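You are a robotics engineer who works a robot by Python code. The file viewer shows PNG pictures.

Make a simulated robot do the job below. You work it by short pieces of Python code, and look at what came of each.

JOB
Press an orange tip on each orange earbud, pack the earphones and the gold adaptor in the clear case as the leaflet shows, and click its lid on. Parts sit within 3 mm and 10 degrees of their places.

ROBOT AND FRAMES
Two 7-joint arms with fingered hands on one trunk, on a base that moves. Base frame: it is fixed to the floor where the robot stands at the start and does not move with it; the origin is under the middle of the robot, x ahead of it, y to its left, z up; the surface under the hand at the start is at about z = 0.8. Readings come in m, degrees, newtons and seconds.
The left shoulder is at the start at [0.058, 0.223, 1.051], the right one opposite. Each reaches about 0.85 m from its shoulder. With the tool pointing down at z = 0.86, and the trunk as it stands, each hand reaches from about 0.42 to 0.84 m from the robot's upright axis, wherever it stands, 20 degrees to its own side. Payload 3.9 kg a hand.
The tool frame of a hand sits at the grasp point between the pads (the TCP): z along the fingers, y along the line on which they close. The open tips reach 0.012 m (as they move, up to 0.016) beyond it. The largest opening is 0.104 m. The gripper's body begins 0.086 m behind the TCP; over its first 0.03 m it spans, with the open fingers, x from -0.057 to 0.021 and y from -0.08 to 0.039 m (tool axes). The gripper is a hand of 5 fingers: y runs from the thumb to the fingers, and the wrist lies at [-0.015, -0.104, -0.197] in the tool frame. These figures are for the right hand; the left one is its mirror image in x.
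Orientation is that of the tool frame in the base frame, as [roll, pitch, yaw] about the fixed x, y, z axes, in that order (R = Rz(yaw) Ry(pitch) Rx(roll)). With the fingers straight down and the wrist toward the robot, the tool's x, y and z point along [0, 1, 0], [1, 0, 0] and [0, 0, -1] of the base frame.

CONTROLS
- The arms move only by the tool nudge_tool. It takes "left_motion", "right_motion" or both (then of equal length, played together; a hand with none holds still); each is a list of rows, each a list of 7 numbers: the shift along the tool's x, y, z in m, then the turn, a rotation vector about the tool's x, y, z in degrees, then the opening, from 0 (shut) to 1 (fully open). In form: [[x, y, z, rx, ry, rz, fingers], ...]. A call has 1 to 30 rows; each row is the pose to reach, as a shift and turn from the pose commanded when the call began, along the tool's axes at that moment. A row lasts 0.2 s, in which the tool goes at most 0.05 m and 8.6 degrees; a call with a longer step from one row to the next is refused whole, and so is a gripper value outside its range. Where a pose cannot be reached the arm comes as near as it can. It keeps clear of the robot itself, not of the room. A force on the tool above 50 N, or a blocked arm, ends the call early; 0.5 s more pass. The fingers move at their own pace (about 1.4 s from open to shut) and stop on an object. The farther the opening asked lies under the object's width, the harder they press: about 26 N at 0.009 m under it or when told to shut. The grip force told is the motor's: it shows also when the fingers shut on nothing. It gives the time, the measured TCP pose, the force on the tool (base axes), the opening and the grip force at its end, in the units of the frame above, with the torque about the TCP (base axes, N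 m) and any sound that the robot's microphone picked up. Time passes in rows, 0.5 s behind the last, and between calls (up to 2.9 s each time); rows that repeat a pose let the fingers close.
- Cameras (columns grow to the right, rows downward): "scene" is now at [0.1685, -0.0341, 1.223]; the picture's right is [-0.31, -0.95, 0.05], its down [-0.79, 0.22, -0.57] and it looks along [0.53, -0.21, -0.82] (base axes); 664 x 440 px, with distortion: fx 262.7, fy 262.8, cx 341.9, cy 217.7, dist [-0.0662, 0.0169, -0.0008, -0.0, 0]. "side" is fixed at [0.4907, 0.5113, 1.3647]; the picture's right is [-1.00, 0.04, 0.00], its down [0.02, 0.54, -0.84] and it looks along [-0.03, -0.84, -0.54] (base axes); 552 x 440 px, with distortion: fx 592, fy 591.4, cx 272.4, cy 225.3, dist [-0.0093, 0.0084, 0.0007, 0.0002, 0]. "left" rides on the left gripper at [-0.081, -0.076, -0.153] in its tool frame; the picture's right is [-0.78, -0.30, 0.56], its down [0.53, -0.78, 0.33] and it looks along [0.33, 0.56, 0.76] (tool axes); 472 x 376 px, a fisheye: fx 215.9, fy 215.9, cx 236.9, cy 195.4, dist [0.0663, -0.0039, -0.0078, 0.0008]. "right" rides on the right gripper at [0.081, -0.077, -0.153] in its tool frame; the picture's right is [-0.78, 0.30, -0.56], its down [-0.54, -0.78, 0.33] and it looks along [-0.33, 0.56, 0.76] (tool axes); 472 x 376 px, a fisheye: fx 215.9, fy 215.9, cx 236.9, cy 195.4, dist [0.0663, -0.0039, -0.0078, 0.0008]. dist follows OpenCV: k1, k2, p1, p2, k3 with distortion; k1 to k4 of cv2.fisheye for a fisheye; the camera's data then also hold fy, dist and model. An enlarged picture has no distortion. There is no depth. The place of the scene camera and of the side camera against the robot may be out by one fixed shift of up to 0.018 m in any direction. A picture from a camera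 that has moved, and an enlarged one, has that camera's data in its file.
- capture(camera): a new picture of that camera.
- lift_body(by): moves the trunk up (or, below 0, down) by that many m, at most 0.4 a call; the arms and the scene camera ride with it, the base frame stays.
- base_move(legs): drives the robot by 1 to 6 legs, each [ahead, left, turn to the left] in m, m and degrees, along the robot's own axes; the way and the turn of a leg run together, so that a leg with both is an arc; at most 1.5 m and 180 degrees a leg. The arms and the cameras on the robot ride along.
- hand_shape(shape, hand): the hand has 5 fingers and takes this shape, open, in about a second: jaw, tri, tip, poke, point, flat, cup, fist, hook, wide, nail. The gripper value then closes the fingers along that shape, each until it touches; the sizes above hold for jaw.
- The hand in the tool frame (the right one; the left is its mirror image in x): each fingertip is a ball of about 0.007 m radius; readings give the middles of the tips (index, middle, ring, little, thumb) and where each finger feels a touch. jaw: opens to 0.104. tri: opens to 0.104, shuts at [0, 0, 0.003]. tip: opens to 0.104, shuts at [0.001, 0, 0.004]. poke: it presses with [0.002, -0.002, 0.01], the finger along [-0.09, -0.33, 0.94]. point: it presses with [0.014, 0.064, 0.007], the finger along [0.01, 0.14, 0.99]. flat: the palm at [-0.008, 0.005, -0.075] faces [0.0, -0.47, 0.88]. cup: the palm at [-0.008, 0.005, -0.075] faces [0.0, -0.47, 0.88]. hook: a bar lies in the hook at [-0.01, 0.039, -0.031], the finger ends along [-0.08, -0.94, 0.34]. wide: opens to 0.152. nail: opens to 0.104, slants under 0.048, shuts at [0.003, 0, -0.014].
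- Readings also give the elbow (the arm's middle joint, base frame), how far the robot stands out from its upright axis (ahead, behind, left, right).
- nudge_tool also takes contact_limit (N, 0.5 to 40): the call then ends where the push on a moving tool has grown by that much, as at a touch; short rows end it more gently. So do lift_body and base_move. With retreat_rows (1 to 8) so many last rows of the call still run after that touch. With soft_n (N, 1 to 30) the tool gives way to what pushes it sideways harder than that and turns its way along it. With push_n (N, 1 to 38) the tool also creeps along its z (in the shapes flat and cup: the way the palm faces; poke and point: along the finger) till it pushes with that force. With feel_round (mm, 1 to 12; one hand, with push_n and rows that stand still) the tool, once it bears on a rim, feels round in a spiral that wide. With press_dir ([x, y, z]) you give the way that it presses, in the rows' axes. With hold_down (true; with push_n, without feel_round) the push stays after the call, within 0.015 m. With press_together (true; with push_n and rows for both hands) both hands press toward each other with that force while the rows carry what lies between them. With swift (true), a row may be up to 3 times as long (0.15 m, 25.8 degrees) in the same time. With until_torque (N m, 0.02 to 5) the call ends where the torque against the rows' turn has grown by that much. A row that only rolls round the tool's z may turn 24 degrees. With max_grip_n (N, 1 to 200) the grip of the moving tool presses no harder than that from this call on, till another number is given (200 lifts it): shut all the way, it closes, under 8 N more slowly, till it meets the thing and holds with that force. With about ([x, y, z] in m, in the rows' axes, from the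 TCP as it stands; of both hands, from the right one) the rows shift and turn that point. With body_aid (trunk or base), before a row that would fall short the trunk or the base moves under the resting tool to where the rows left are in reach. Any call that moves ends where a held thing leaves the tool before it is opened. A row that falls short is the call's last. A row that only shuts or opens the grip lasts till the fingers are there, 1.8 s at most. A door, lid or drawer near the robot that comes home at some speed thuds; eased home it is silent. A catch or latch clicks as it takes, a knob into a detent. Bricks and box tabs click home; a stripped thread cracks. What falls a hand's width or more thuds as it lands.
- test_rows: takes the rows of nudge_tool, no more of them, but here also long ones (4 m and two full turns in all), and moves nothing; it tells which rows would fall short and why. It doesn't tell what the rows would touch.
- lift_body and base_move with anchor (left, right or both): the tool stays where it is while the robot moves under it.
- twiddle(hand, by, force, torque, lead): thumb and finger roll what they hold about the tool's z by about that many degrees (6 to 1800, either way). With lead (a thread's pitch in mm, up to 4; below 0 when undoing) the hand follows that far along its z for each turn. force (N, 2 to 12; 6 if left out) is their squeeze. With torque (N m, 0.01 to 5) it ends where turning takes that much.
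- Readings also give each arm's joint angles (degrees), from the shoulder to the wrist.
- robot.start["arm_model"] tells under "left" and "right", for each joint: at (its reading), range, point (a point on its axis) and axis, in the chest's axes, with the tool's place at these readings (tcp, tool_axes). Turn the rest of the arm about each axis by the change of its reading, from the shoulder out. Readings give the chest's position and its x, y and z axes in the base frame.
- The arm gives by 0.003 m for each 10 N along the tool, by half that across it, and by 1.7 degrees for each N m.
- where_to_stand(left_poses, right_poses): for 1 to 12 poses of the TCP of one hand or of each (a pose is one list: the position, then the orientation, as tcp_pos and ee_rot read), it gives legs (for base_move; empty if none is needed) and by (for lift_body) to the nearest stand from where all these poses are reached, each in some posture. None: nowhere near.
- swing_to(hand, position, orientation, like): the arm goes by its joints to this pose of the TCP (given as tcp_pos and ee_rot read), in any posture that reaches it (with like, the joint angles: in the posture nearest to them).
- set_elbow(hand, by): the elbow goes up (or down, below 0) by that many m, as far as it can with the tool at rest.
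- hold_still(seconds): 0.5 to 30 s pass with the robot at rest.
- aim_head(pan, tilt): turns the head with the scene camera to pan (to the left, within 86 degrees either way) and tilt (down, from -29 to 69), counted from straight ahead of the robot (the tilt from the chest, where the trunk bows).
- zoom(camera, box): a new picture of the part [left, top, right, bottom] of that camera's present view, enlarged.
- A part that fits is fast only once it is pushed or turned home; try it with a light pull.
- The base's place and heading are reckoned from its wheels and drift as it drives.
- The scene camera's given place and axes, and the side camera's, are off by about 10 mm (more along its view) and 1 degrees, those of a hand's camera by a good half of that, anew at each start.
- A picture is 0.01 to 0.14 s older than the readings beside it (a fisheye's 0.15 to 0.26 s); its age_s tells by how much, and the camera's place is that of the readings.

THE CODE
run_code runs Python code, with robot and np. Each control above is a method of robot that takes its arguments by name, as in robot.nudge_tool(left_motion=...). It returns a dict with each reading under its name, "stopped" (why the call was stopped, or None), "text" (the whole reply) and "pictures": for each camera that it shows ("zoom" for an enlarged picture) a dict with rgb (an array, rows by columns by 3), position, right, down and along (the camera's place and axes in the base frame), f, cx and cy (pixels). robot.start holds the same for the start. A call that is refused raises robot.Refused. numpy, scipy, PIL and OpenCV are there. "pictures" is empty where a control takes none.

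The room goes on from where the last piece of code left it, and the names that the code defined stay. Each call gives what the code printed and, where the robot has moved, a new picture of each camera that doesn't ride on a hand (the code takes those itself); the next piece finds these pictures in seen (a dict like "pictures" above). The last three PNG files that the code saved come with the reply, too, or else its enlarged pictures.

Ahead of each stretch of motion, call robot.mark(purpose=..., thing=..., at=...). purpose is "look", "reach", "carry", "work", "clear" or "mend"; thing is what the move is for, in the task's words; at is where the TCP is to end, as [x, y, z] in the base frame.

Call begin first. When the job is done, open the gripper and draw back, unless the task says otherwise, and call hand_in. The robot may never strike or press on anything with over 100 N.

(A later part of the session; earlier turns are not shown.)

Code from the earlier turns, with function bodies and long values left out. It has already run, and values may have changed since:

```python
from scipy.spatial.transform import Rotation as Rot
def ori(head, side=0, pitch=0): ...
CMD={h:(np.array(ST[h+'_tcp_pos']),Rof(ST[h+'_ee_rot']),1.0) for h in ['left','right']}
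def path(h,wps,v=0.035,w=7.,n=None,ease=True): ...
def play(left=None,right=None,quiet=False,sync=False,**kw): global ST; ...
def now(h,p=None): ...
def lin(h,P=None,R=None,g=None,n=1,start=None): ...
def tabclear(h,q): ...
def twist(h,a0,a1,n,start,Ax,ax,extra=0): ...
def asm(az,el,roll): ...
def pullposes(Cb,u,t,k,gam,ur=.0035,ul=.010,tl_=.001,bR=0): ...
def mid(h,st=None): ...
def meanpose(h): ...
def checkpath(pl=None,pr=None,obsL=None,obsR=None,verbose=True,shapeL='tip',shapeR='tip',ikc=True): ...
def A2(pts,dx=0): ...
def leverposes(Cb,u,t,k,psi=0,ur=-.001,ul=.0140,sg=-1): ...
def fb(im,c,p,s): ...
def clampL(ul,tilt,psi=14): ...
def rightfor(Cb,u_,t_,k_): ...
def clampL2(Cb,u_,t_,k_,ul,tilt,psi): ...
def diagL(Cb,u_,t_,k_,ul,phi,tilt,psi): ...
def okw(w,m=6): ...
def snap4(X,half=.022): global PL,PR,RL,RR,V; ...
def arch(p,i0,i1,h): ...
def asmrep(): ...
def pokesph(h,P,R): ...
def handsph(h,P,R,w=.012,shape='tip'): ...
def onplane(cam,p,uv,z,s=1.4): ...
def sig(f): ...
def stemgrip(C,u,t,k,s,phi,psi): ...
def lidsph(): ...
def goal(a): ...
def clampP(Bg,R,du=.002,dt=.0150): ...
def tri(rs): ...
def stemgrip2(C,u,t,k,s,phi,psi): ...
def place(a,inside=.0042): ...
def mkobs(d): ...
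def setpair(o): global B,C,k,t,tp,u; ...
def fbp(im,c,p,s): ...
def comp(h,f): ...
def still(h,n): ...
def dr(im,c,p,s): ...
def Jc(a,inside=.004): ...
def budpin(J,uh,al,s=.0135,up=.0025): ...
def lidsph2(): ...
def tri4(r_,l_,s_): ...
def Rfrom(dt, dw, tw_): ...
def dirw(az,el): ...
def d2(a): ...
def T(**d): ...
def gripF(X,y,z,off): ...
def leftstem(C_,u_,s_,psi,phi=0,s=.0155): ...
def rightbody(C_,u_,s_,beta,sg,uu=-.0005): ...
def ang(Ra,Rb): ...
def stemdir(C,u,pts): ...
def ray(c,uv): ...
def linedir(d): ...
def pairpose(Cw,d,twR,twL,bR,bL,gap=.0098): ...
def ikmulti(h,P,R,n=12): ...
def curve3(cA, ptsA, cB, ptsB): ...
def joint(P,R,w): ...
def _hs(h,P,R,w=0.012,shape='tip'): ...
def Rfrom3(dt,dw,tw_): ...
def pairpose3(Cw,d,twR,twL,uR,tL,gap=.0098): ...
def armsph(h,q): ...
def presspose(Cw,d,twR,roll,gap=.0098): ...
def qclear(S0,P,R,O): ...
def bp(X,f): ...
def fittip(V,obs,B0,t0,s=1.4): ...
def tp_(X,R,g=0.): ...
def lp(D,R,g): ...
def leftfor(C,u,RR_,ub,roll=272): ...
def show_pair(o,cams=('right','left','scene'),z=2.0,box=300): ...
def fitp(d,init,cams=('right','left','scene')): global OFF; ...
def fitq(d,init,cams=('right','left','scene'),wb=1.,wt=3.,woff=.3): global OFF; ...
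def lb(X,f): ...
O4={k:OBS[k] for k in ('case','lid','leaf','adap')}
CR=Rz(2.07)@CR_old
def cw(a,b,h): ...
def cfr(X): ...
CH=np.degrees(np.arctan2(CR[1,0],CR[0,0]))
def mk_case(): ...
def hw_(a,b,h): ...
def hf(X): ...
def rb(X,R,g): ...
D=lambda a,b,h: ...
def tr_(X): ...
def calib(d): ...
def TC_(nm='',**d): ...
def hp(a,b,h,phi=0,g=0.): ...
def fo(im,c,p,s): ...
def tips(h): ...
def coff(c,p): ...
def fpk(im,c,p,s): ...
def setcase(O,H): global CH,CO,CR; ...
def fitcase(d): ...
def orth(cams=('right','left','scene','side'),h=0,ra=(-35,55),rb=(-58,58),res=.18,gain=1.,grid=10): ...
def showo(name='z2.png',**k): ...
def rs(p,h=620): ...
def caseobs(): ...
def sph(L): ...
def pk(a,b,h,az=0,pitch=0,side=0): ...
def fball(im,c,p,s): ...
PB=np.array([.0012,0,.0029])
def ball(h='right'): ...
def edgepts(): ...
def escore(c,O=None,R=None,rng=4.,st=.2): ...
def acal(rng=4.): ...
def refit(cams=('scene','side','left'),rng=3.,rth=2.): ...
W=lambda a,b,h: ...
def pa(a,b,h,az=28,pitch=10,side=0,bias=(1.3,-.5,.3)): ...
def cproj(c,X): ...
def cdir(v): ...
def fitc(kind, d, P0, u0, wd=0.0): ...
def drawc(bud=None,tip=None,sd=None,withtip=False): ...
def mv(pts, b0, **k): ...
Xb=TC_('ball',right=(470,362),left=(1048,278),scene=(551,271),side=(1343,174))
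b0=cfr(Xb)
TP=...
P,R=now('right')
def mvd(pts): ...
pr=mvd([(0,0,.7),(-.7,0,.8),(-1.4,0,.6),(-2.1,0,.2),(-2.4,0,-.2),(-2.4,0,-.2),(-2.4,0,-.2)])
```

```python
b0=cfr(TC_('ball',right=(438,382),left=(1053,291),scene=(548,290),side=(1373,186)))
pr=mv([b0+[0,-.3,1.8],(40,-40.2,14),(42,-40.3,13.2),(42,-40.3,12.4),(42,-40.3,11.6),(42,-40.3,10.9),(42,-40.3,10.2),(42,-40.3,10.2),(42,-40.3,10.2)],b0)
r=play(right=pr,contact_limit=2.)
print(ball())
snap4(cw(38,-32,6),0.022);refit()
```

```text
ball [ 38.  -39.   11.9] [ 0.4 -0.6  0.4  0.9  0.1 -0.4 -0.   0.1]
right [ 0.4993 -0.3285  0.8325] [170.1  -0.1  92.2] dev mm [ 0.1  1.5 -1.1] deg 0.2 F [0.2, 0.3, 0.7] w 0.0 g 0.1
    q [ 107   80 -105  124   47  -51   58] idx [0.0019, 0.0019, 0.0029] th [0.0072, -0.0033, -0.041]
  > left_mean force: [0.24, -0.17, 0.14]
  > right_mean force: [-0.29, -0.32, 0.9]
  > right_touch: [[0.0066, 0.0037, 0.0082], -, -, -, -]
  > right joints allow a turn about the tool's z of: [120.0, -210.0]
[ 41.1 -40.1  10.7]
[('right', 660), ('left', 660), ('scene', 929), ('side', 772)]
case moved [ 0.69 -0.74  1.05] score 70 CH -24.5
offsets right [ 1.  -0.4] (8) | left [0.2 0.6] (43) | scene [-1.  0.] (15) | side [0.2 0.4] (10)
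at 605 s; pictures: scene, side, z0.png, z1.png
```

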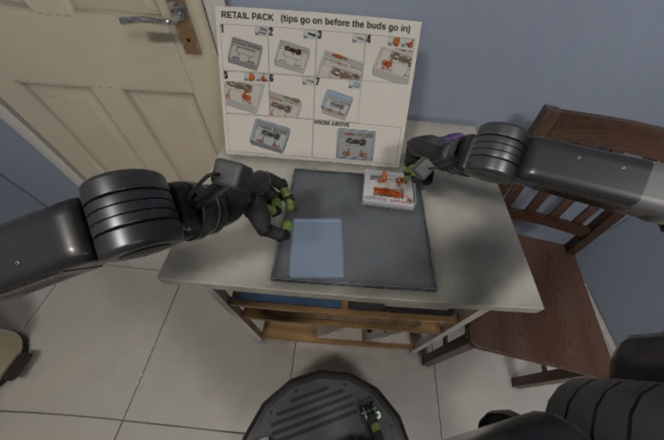

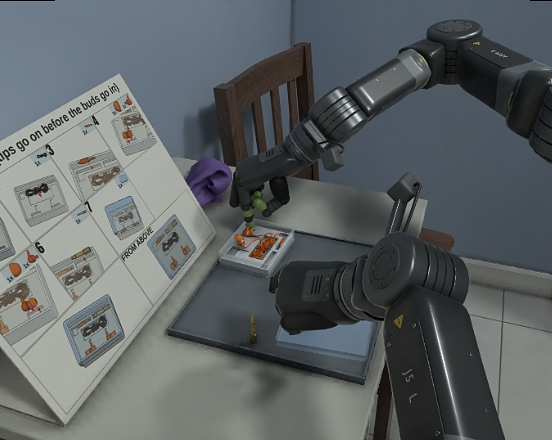

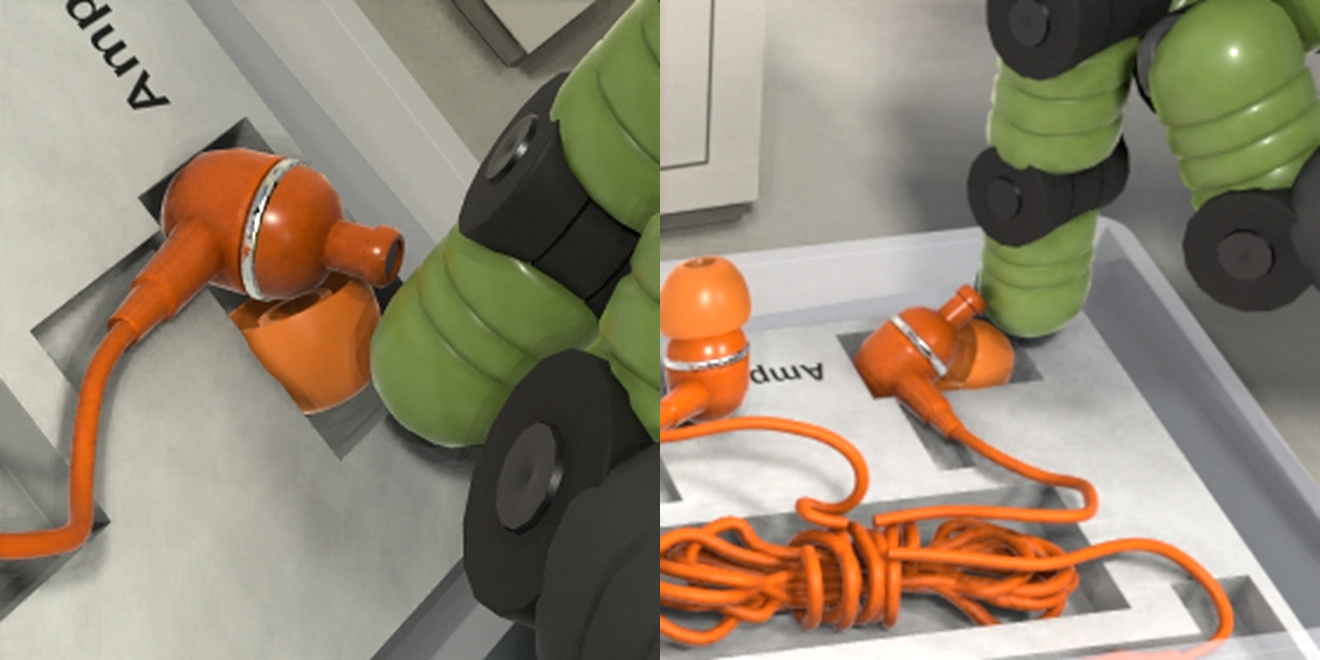

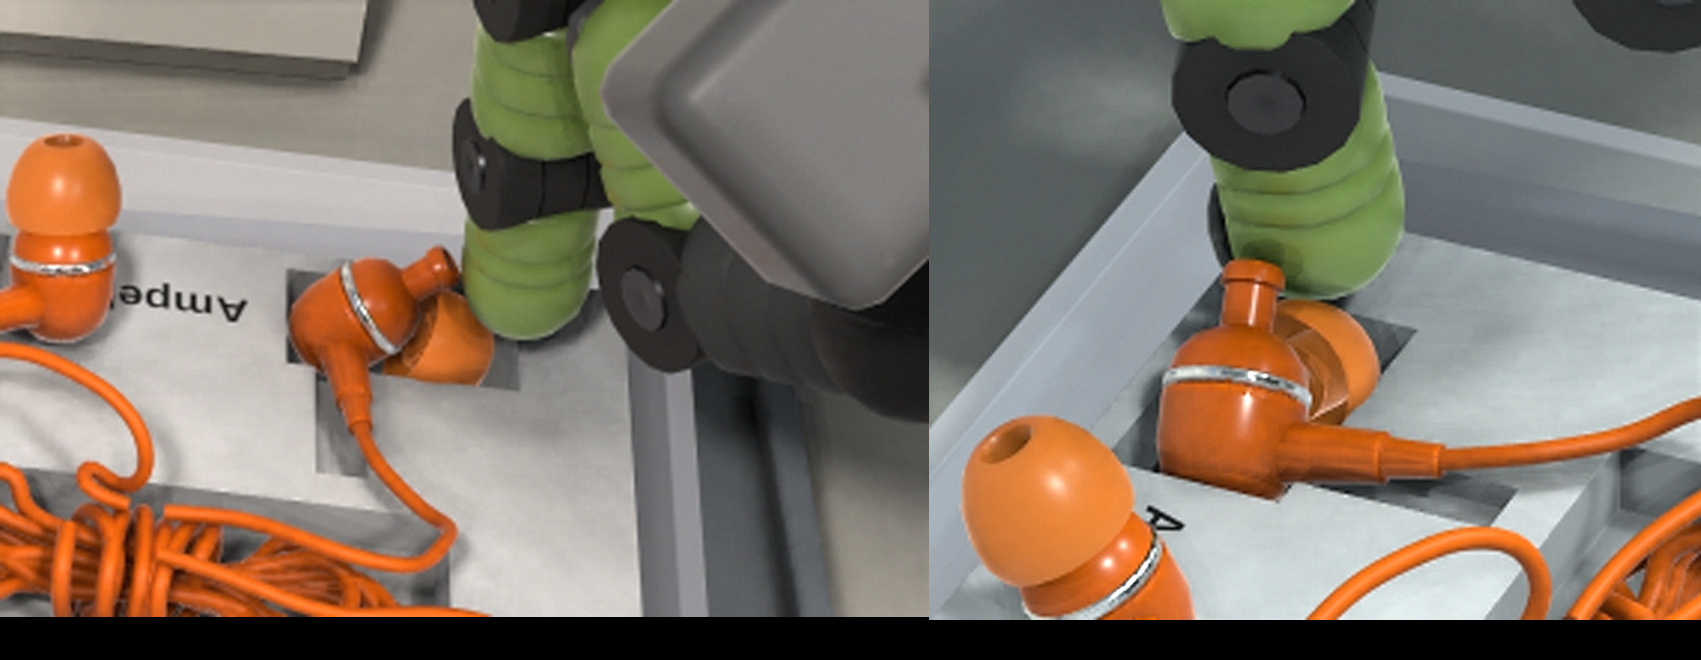

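```python
Xb=TC_('ball',right=(452,368),left=(1033,282),scene=(526,277),side=(1315,207));b0=cfr(Xb)
TP=fitc('tip',{'right':{'sil':[(229,316),(335,407),(362,390),(378,340),(377,300),(360,283)],'basering':[(245,328),(280,319),(315,305),(340,287)]},
 'left':{'sil':[(1015,355),(1008,335),(990,322),(1011,375)]},
 'scene':{'sil':[(494,345),(485,318),(460,295),(488,372)],'basering':[(408,372),(420,340),(433,310)]},
 'side':{'sil':[(1380,365),(1370,332),(1345,308),(1310,299)],'basering':[(1347,385),(1338,352),(1315,325)]}},(39,-30,0),(0,-1,-.3))
print('dome centre',cfr(TP[0]+TP[1]*.0027),'dist ball',np.linalg.norm(TP[0]+TP[1]*.0027-Xb)*1e3)
TC_('nozzle end',right=(394,257),left=(971,296),scene=(446,262),side=(1254,269))
drawc(None,TP)
```

```text
ball [ 40.9 -39.5   9.6] [ 0.6 -1.6  1.   1.5  0.3 -0.3 -0.3  0.3]
tip [ 38.4 -28.7   1. ] [-0.087 -0.967 -0.24 ] rms 1.67
dome centre [ 38.2 -31.3   0.4] dist ball 12.602194997946926
nozzle end [ 42.  -30.7   9. ] [-0.2 -0.3  0.6  0.  -0.1 -0.1 -0.4  0.3]
[('right', 660), ('left', 660), ('scene', 929), ('side', 772)]
at 605 s; pictures: z0.png, z1.png
```

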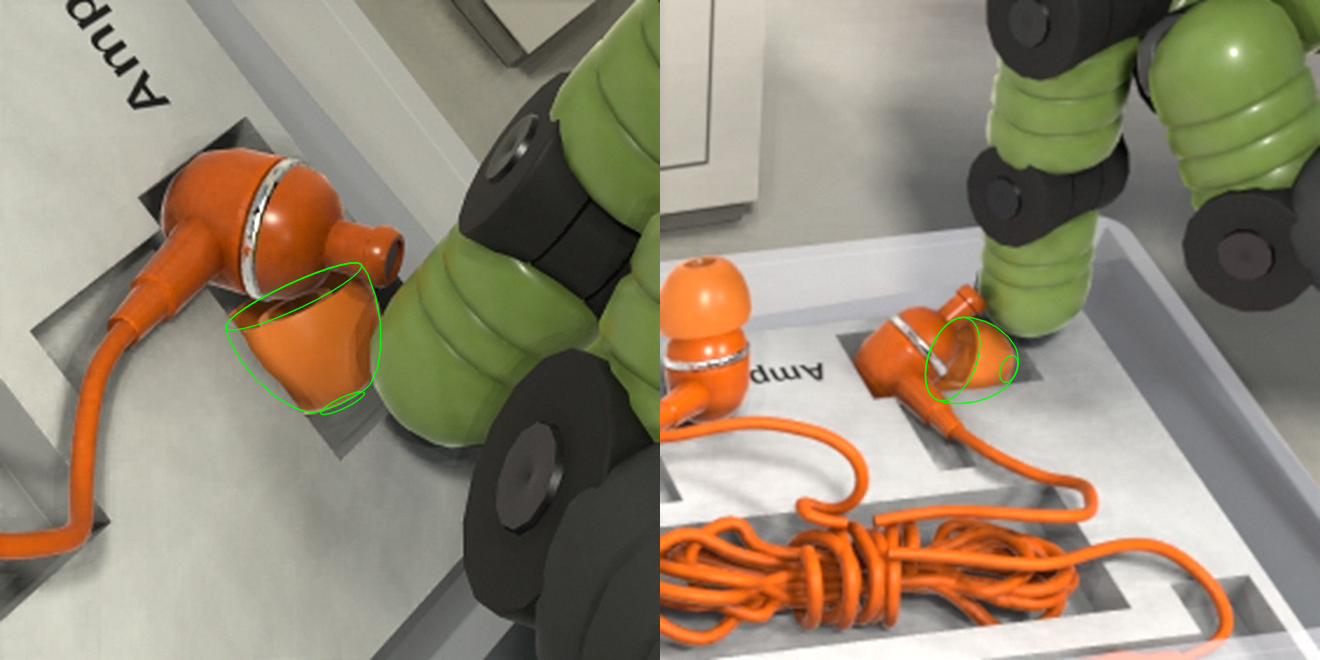

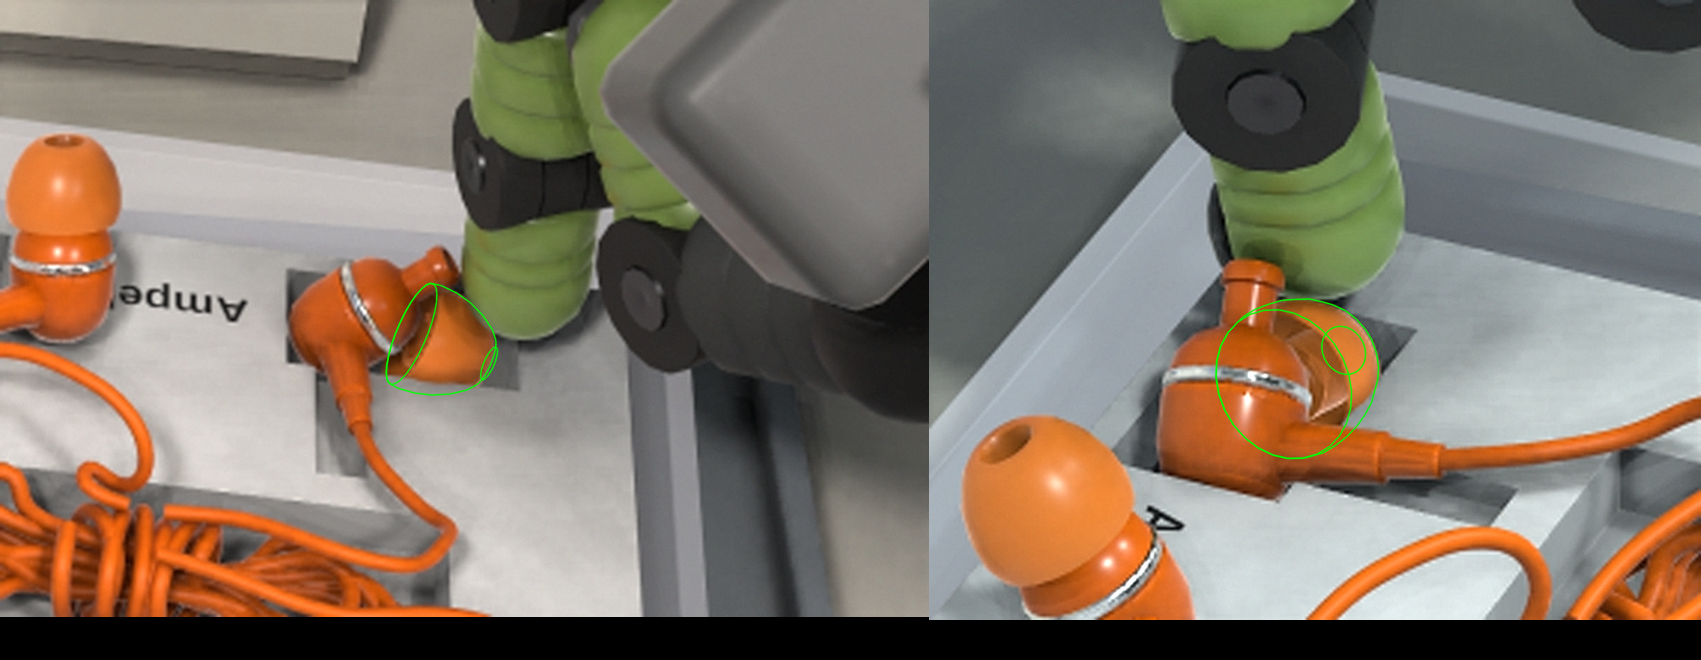

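```python
b0=np.array([41.,-39.5,9.8])
pr=path('right',mv([(40.8,-37.5,11),(40.8,-35,12.8),(40.5,-32,13.8),(40.3,-29,13.9)],b0),v=.001,n=12);pr+=[pr[-1]]*2
robot.mark(purpose='mend',thing='left earbud, stood upright for its tip',at=pr[-1][0].tolist())
r=play(right=pr,contact_limit=3)
print(ball())
snap4(cw(38,-28,6),0.022);refit()
```

```text
right [ 0.5035 -0.3202  0.837 ] [170.1  -0.1  92.2] dev mm [ 0.6 -0.  -0.7] deg 0.2 F [0.1, -0.7, 0.1] w 0.0 g 0.1
    q [ 107   79 -105  124   47  -52   60] idx [0.0012, -0.0007, 0.0034] th [0.0072, -0.0033, -0.041]
  > left_mean force: [-0.23, 0.07, 0.43]
  > right_mean force: [-0.19, -0.38, 0.85]
  > right joints allow a turn about the tool's z of: [120.0, -210.0]
[ 38.5 -29.1  15.6]
[('right', 660), ('left', 660), ('scene', 929), ('side', 772)]
case moved [0.08 0.95 0.2 ] score 72 CH -24.3
offsets right [ 0.8 -0.4] (11) | left [-0.2  0.8] (41) | scene [-1.4  0. ] (19) | side [0.4 0.2] (12)
at 609 s; pictures: scene, side, z0.png, z1.png
```

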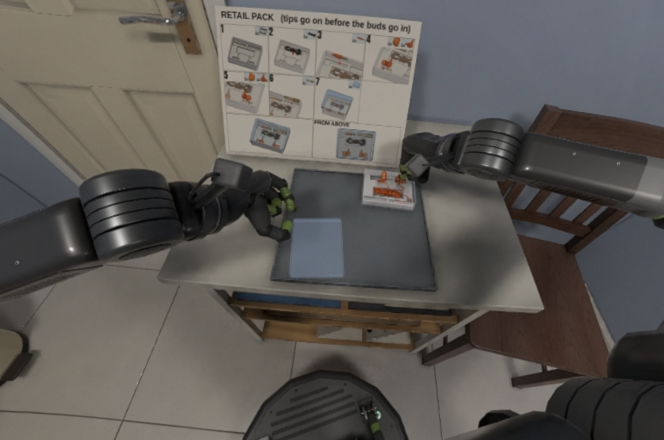

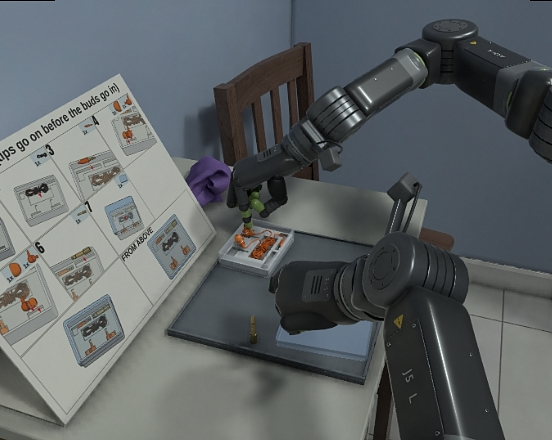

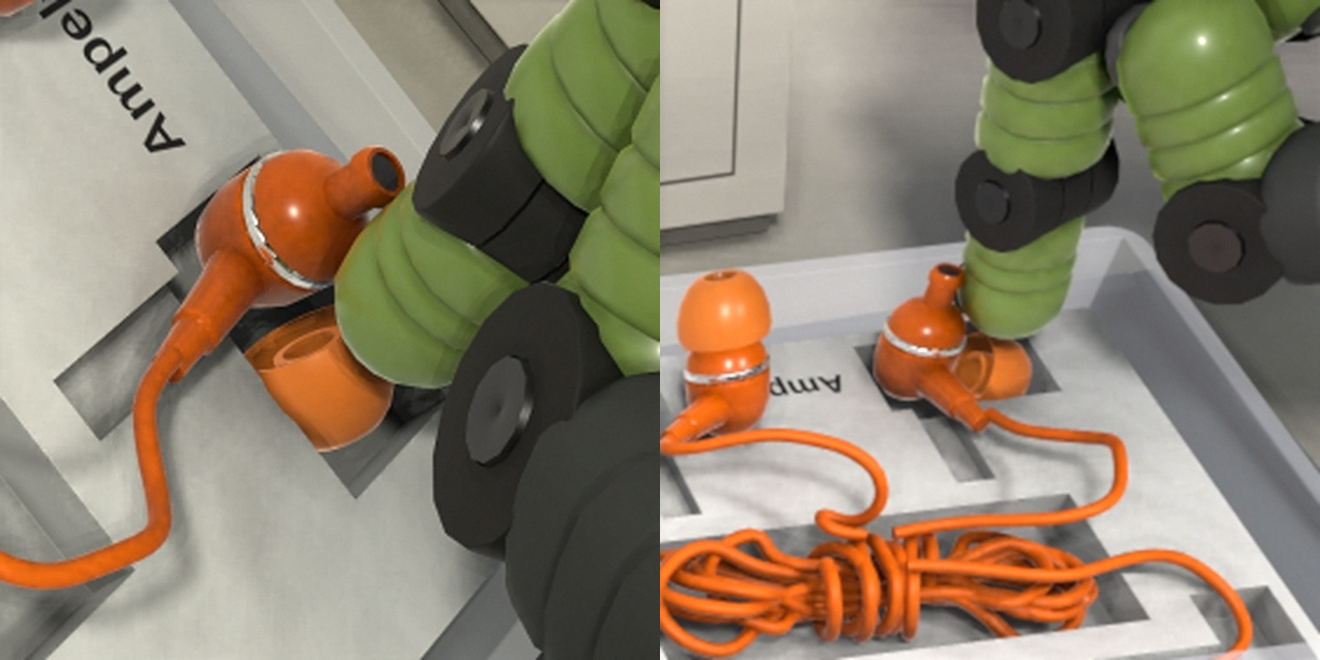

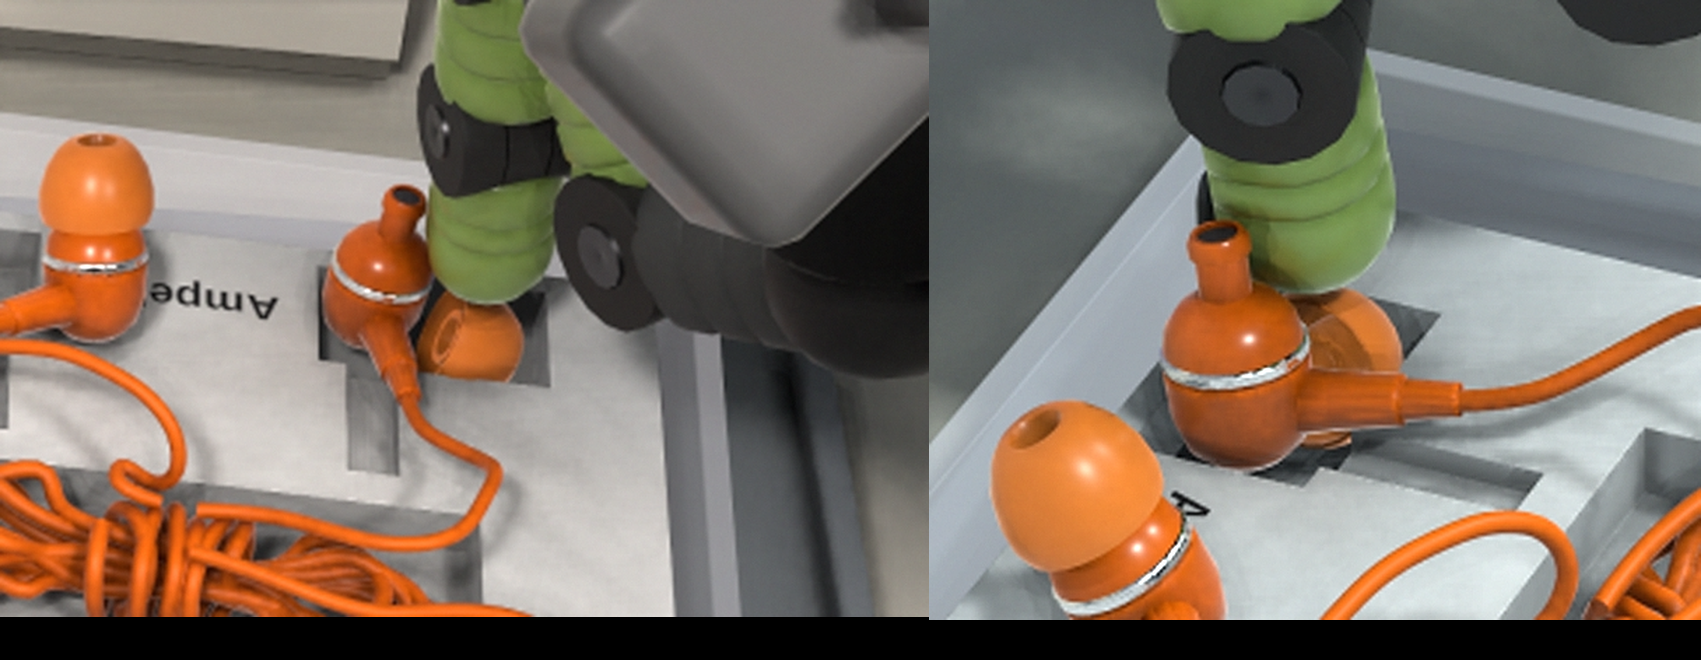

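```python
Xb=TC_('ball',right=(416,308),left=(1013,282),scene=(490,240),side=(1305,205));b0=cfr(Xb)
TP=fitc('tip',{'right':{'sil':[(245,352),(322,450),(355,444),(383,420),(393,395)],'basering':[(258,370),(290,364),(320,350),(262,333),(300,313),(325,308)]},
 'left':{'sil':[(1031,368),(1022,347),(1005,337),(1025,388)],'basering':[(997,360),(990,385),(990,342)]},
 'scene':{'sil':[(523,345),(516,320),(500,305),(515,372)],'basering':[(418,350),(428,315),(445,294),(440,368),(457,342),(464,310)]},
 'side':{'sil':[(1402,360),(1392,325),(1370,297),(1345,290)],'basering':[(1378,370),(1365,335),(1340,315)]}},(39,-29,0),(0,-1,-.2))
BU=fitc('bud',{'right':{'end':(384,169),'body':[(196,235),(210,200),(240,172),(285,150),(325,155),(300,303),(265,305),(330,283)]},
 'left':{'end':(947,270),'body':[(874,365),(882,330),(900,305),(965,320),(966,350),(895,398),(880,385)]},
 'scene':{'end':(404,193),'body':[(325,300),(330,262),(350,230),(425,245),(432,280),(420,315),(350,345),(332,328)]},
 'side':{'end':(1219,232),'body':[(1162,350),(1168,410),(1190,450),(1240,468),(1290,452),(1310,345),(1295,305),(1185,305)]}},(40,-21,6),(0,0,1))
S_=TC_('L stem end',right=(170,368),left=(984,420),scene=(408,397),side=(1462,399))
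print('dome centre',cfr(TP[0]+TP[1]*.0027))
drawc(BU,TP,S_-BU[0])
```

```text
ball [ 39.5 -31.1  13.9] [ 1.1 -1.1  0.2  1.2 -0.   0.1  0.1 -0.2]
tip [ 38.6 -28.8   0.5] [-0.043 -0.965 -0.259] rms 1.68
bud [ 40.3 -20.9   4.4] [ 0.134 -0.036  0.99 ] rms 1.88
L stem end [ 23.2 -23.2   5.1] [ 0.9 -0.2  0.3  0.3 -0.8  0.2  0.2  0.2]
dome centre [ 38.5 -31.4  -0.2]
[('right', 660), ('left', 660), ('scene', 929), ('side', 772)]
at 609 s; pictures: z0.png, z1.png
```

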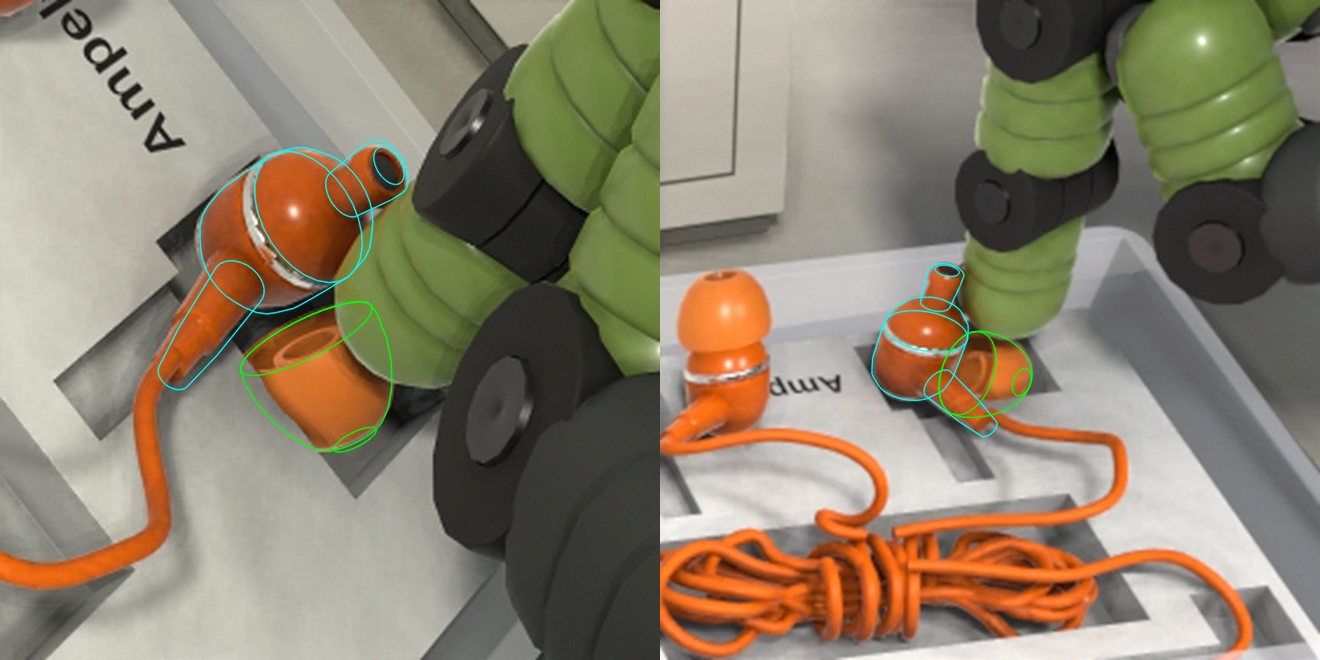

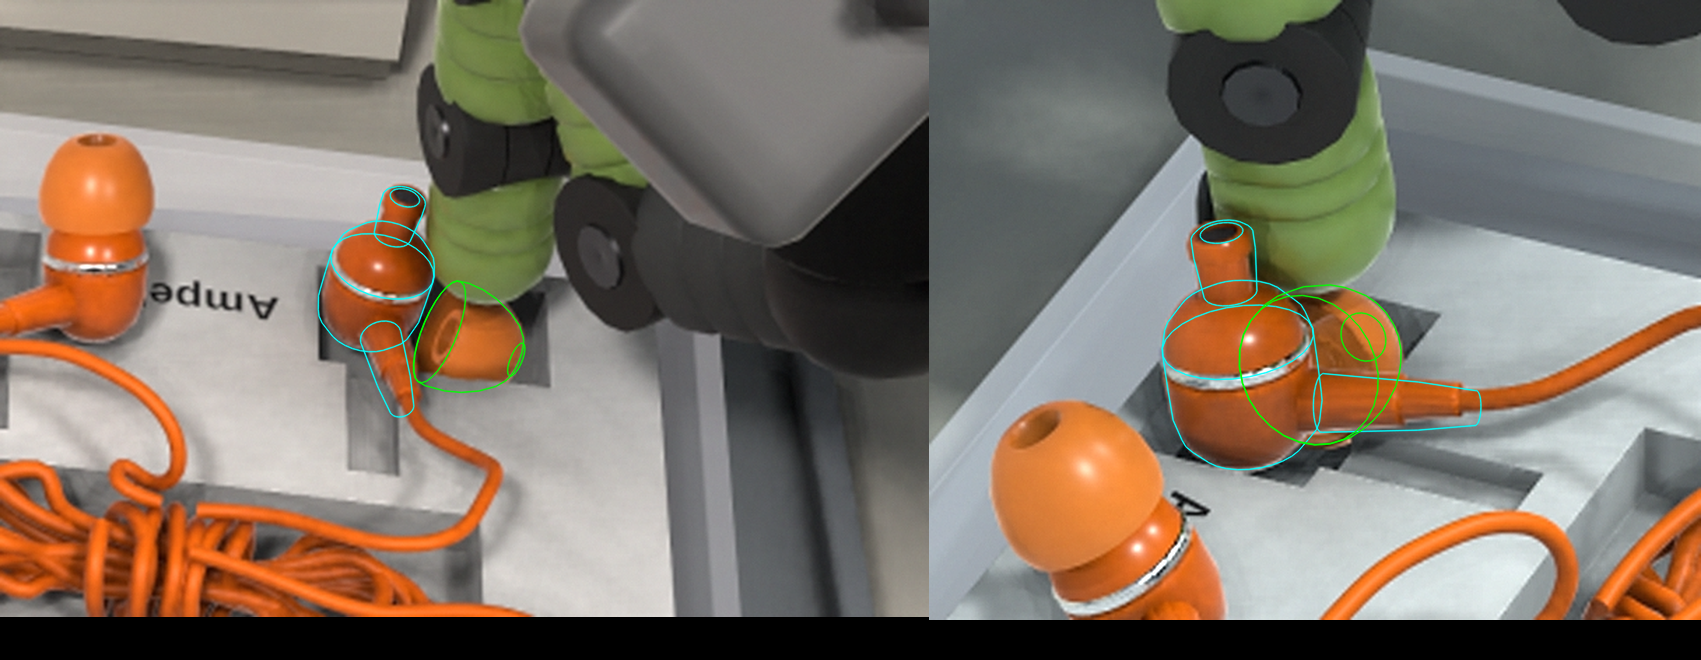

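```python
def mvp(pts,b0):
    # pts: (a,b,h,az,pitch); relative to the seen ball b0
    P,R,g=CMD['right'];e=b0-cfr(P+R@PB)
    return [pk(p[0]-e[0],p[1]-e[1],p[2]-e[2],p[3],p[4]) for p in pts]
print(np.degrees(Rot.from_matrix(CMD['right'][1]@ori(CH+27,0,10).T).magnitude()))
pr=path('right',mvp([(40,-35.5,15.5,25,6),(41,-36.3,14.6,22,2),(41,-36.3,12.3,22,2)],b0),v=.002,w=4,n=7);pr+=[pr[-1]]*2
checkpath(None,pr,None,dict(O4),shapeR='poke')
robot.mark(purpose='mend',thing='loose orange tip, rolled out of the pocket',at=pr[-1][0].tolist())
r=play(right=pr,contact_limit=2)
print(ball())
snap4(cw(38,-30,6),0.022);refit()
```

```text
0.3714401328691859
9 rows {'r-case': (2.6, 6), 'r-lid': (155.7, 0), 'r-leaf': (36.5, 6), 'r-adap': (201.6, 6), 'r-low': (17.7, 6), 'r-ikerr': (-0.0, 8), 'r-margin': (20.3, 0), 'r-tab': (168.0, 6), 'hands': (167.3, 6)} {'left': [82, 33, -73, 126, 52, -65, 90], 'right': [82, 75, -74, 120, 56, -66, 53]}
right [ 0.5019 -0.3257  0.8355] [177.9   0.1  87.8] dev mm [-0.5 -0.2 -0.6] deg 0.2 F [0.1, 0.4, -0.4] w 0.0 g 0.0
    q [ 109   75 -103  120   57  -60   58] idx [0.0023, 0.0001, 0.0029] th [0.0072, -0.0033, -0.041]
  > left_mean force: [0.12, -0.33, 0.76]
  > right_mean force: [0.16, -0.32, 0.11]
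  > right joints allow a turn about the tool's z of: [120.0, -210.0]
[ 40.  -34.7  12.3]
[('right', 660), ('left', 660), ('scene', 929), ('side', 772)]
case moved [-0.07  0.11  0.22] score 70 CH -24.0
offsets right [-0.2 -0.6] (9) | left [0.2 0.6] (40) | scene [-1.2  0. ] (20) | side [0.4 0.2] (11)
at 611 s; pictures: scene, side, z0.png, z1.png
```

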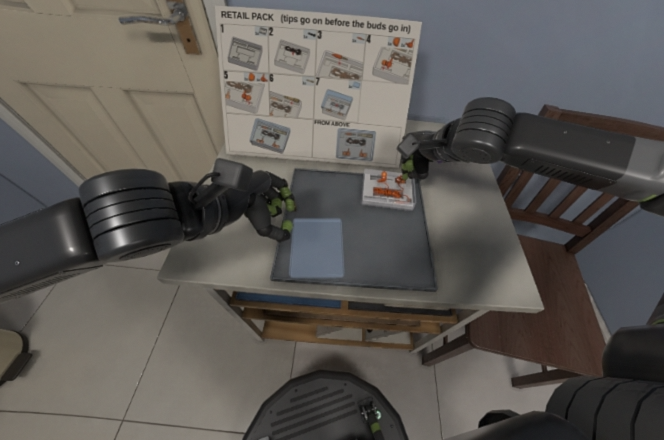

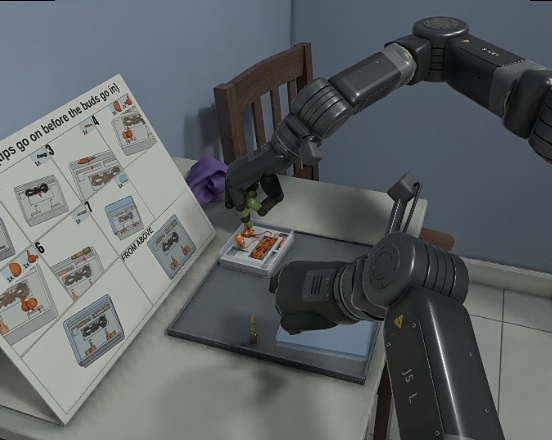

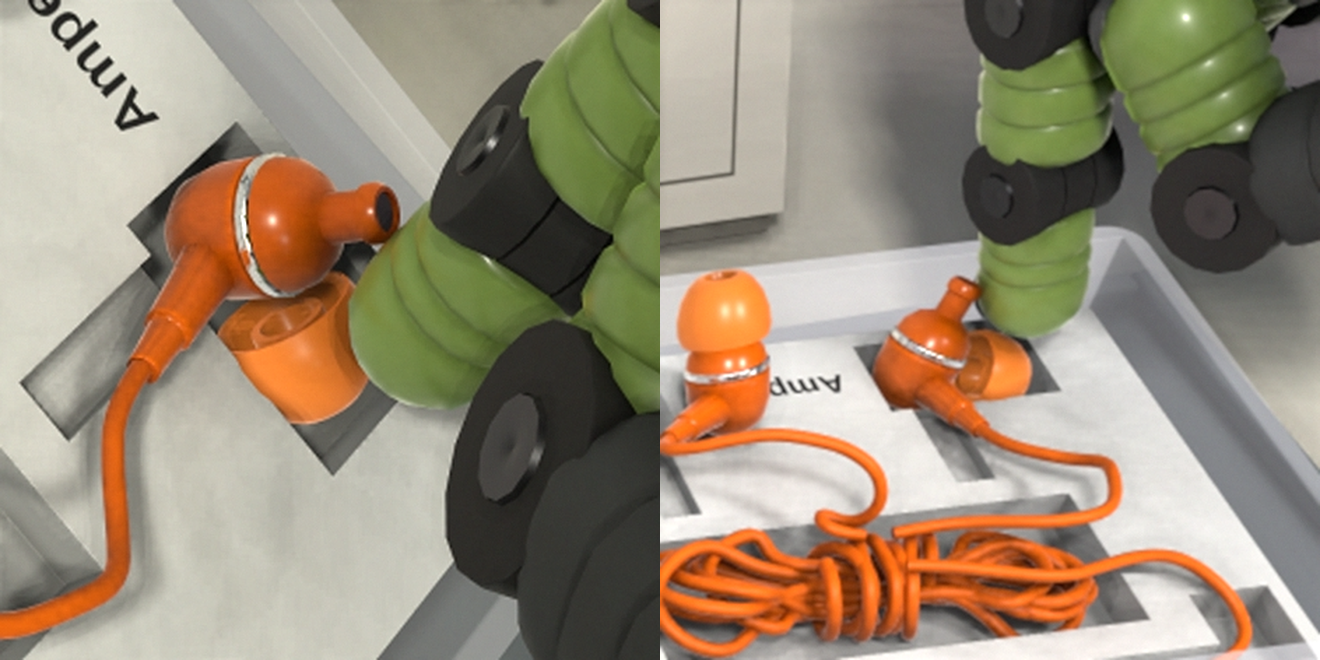

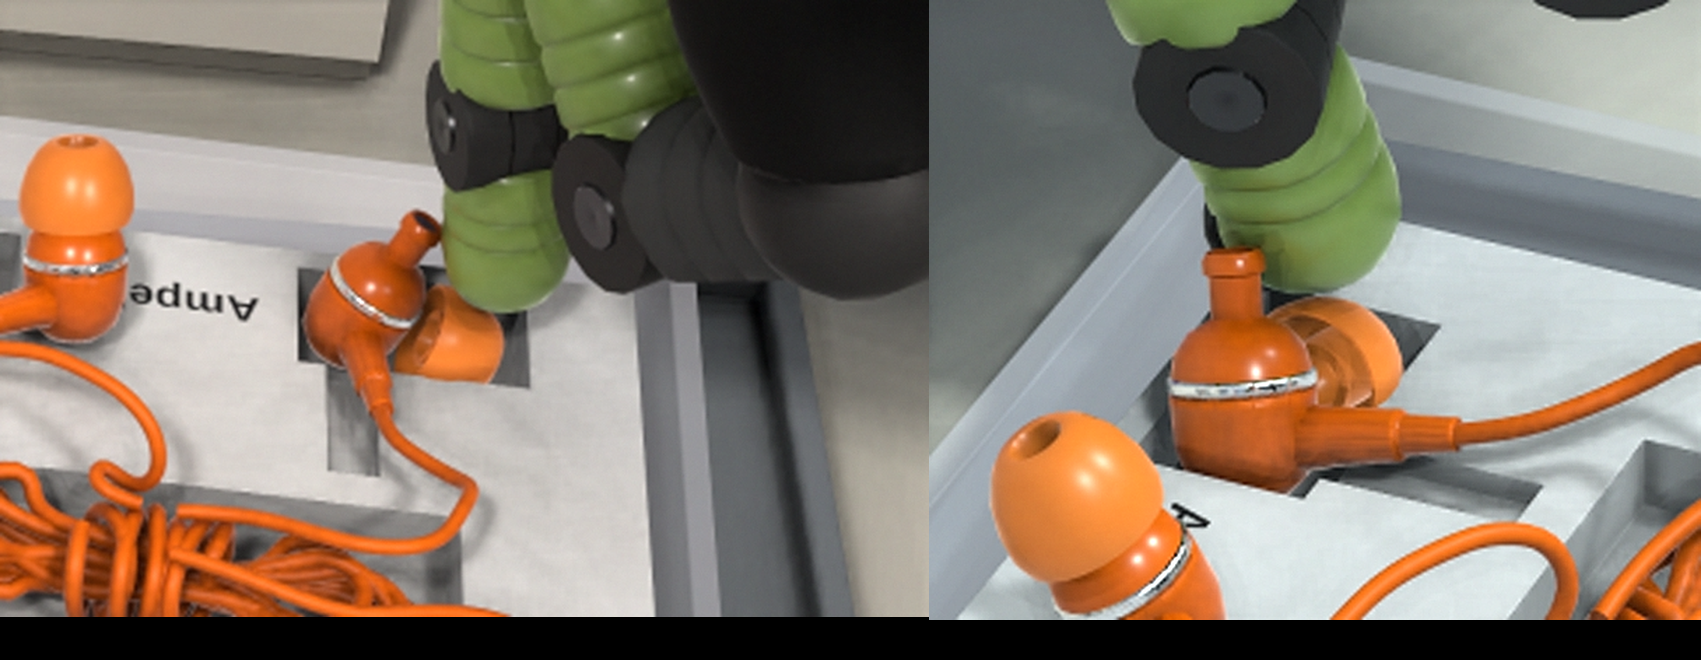

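```python
Xb=TC_('ball',right=(433,328),left=(1033,278),scene=(506,248),side=(1310,203));b0=cfr(Xb)
P,R=now('right');nl=np.array([.0045,.0034,.0112])-PB;NO=(R@nl)@CR*1e3;print('nail corner',b0+NO,NO)
def nailpts(L): return [np.array(p,float)-NO for p in L]
pts=nailpts([(42.8,-31.3,3.2),(41.8,-31.3,3.6),(40.7,-31.3,5.5),(39,-31.4,7.2),(37,-31.5,8.5)])
pr=path('right',mv(pts,b0),v=.0007,n=16);pr+=[pr[-1]]*2
r=play(right=pr,contact_limit=4)
print(ball())
snap4(cw(36,-30,6),0.022);refit()
```

```text
ball [ 40.9 -35.3  12.8] [ 0.6 -0.8  0.3  1.3 -0.1 -0.3  0.1 -0.5]
nail corner [ 43.1297 -30.8809   4.6244] [ 2.2297  4.4191 -8.1756]
right [ 0.4963 -0.3223  0.8396] [177.9   0.2  87.8] dev mm [-0.2  1.3 -0.4] deg 0.2 F [0.4, -0.5, -0.1] w 0.0 g 0.1
    q [ 109   75 -103  122   57  -61   58] idx [0.0023, 0.0001, 0.0029] th [0.0072, -0.0033, -0.041]
  > left_mean force: [0.06, 0.48, 0.1]
  > right_mean force: [-0.13, -0.21, -0.12]
  > right joints allow a turn about the tool's z of: [120.0, -210.0]
[ 33.7 -36.2  17.8]
[('right', 660), ('left', 660), ('scene', 929), ('side', 772)]
case moved [-0.01 -0.27 -0.04] score 76 CH -24.1
offsets right [ 0.  -0.8] (9) | left [0.2 0.6] (45) | scene [-1.6  0. ] (19) | side [0.2 0.4] (12)
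at 615 s; pictures: scene, side, z0.png, z1.png
```

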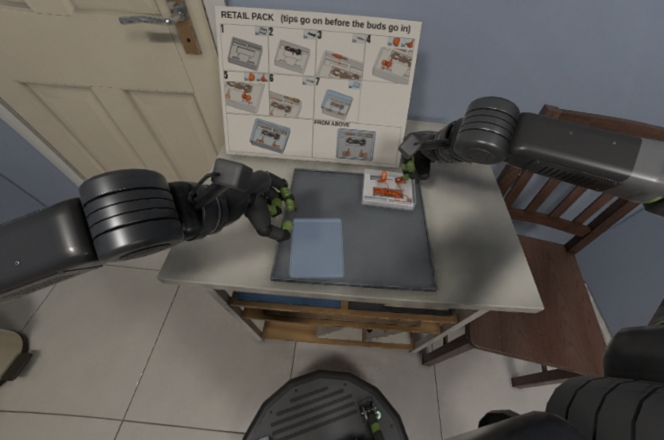

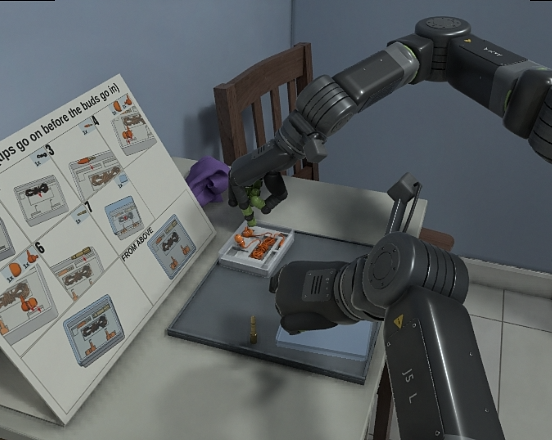

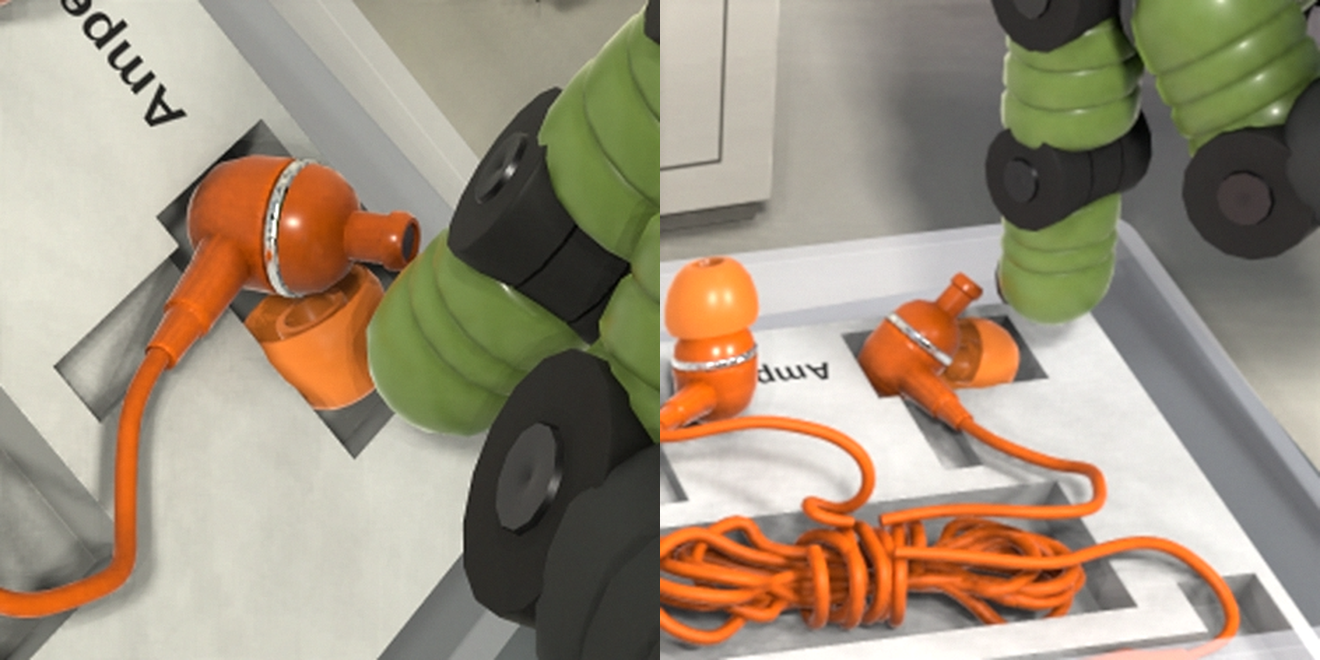

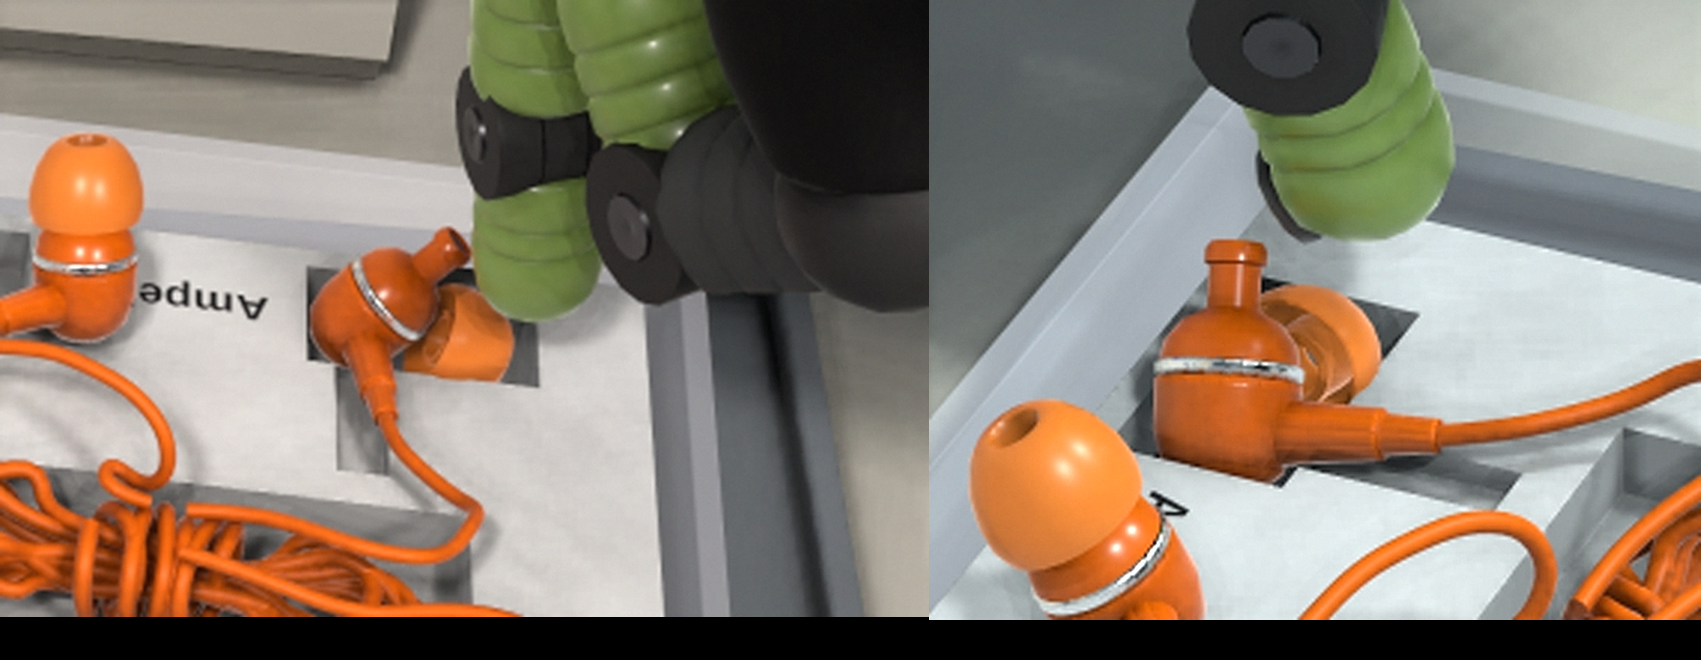

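```python
Xb=TC_('ball',right=(452,355),left=(1057,265),scene=(536,257),side=(1362,148));b0=cfr(Xb)
TC_('nozzle end',right=(410,238),left=(969,281),scene=(457,244),side=(1236,246))
pr=path('right',mv([(39,-38.5,16.5),(41.3,-37,15),(41.3,-31,16),(41,-23.5,16.3)],b0),v=.002,n=12)
pr+=[pr[-1]]
pr+=lin('right',*mv([(41.8,-33.2,15.5)],b0)[0],n=4,start=pr[-1]);pr+=[pr[-1]]*2
robot.mark(purpose='mend',thing='left earbud, stood upright for its tip',at=pr[-1][0].tolist())
r=play(right=pr,contact_limit=3)
print(ball())
snap4(cw(38,-28,6),0.022);refit()
```

```text
ball [ 35.3 -36.3  17.2] [ 0.4 -0.8  0.6  1.  -0.1 -0.4 -0.1 -0.1]
nozzle end [ 43.1 -29.4  10.4] [-0.3  0.4  0.5  0.2 -0.4 -0.5 -0.4 -0. ]
right [ 0.5028 -0.3238  0.8362] [177.9   0.1  87.8] dev mm [-0.9 -0.4 -2.1] deg 0.2 F [0.5, -0.7, 0.2] w 0.0 g 0.1
    q [ 109   74 -104  120   57  -60   58] idx [0.002, 0.0011, 0.0029] th [0.0072, -0.0033, -0.041]
  > left_mean force: [0.31, -0.16, 0.09]
  > right_mean force: [-0.19, 0.23, 0.17]
  > right joints allow a turn about the tool's z of: [120.0, -210.0]
[ 40.3 -32.8  15.2]
[('right', 660), ('left', 660), ('scene', 929), ('side', 772)]
case moved [0.92 4.6  1.82] score 65 CH -22.3
offsets right [ 0.  -0.6] (9) | left [0.  0.8] (38) | scene [-1.2  0. ] (17) | side [0.2 0.4] (9)
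at 619 s; pictures: scene, side, z0.png, z1.png
```

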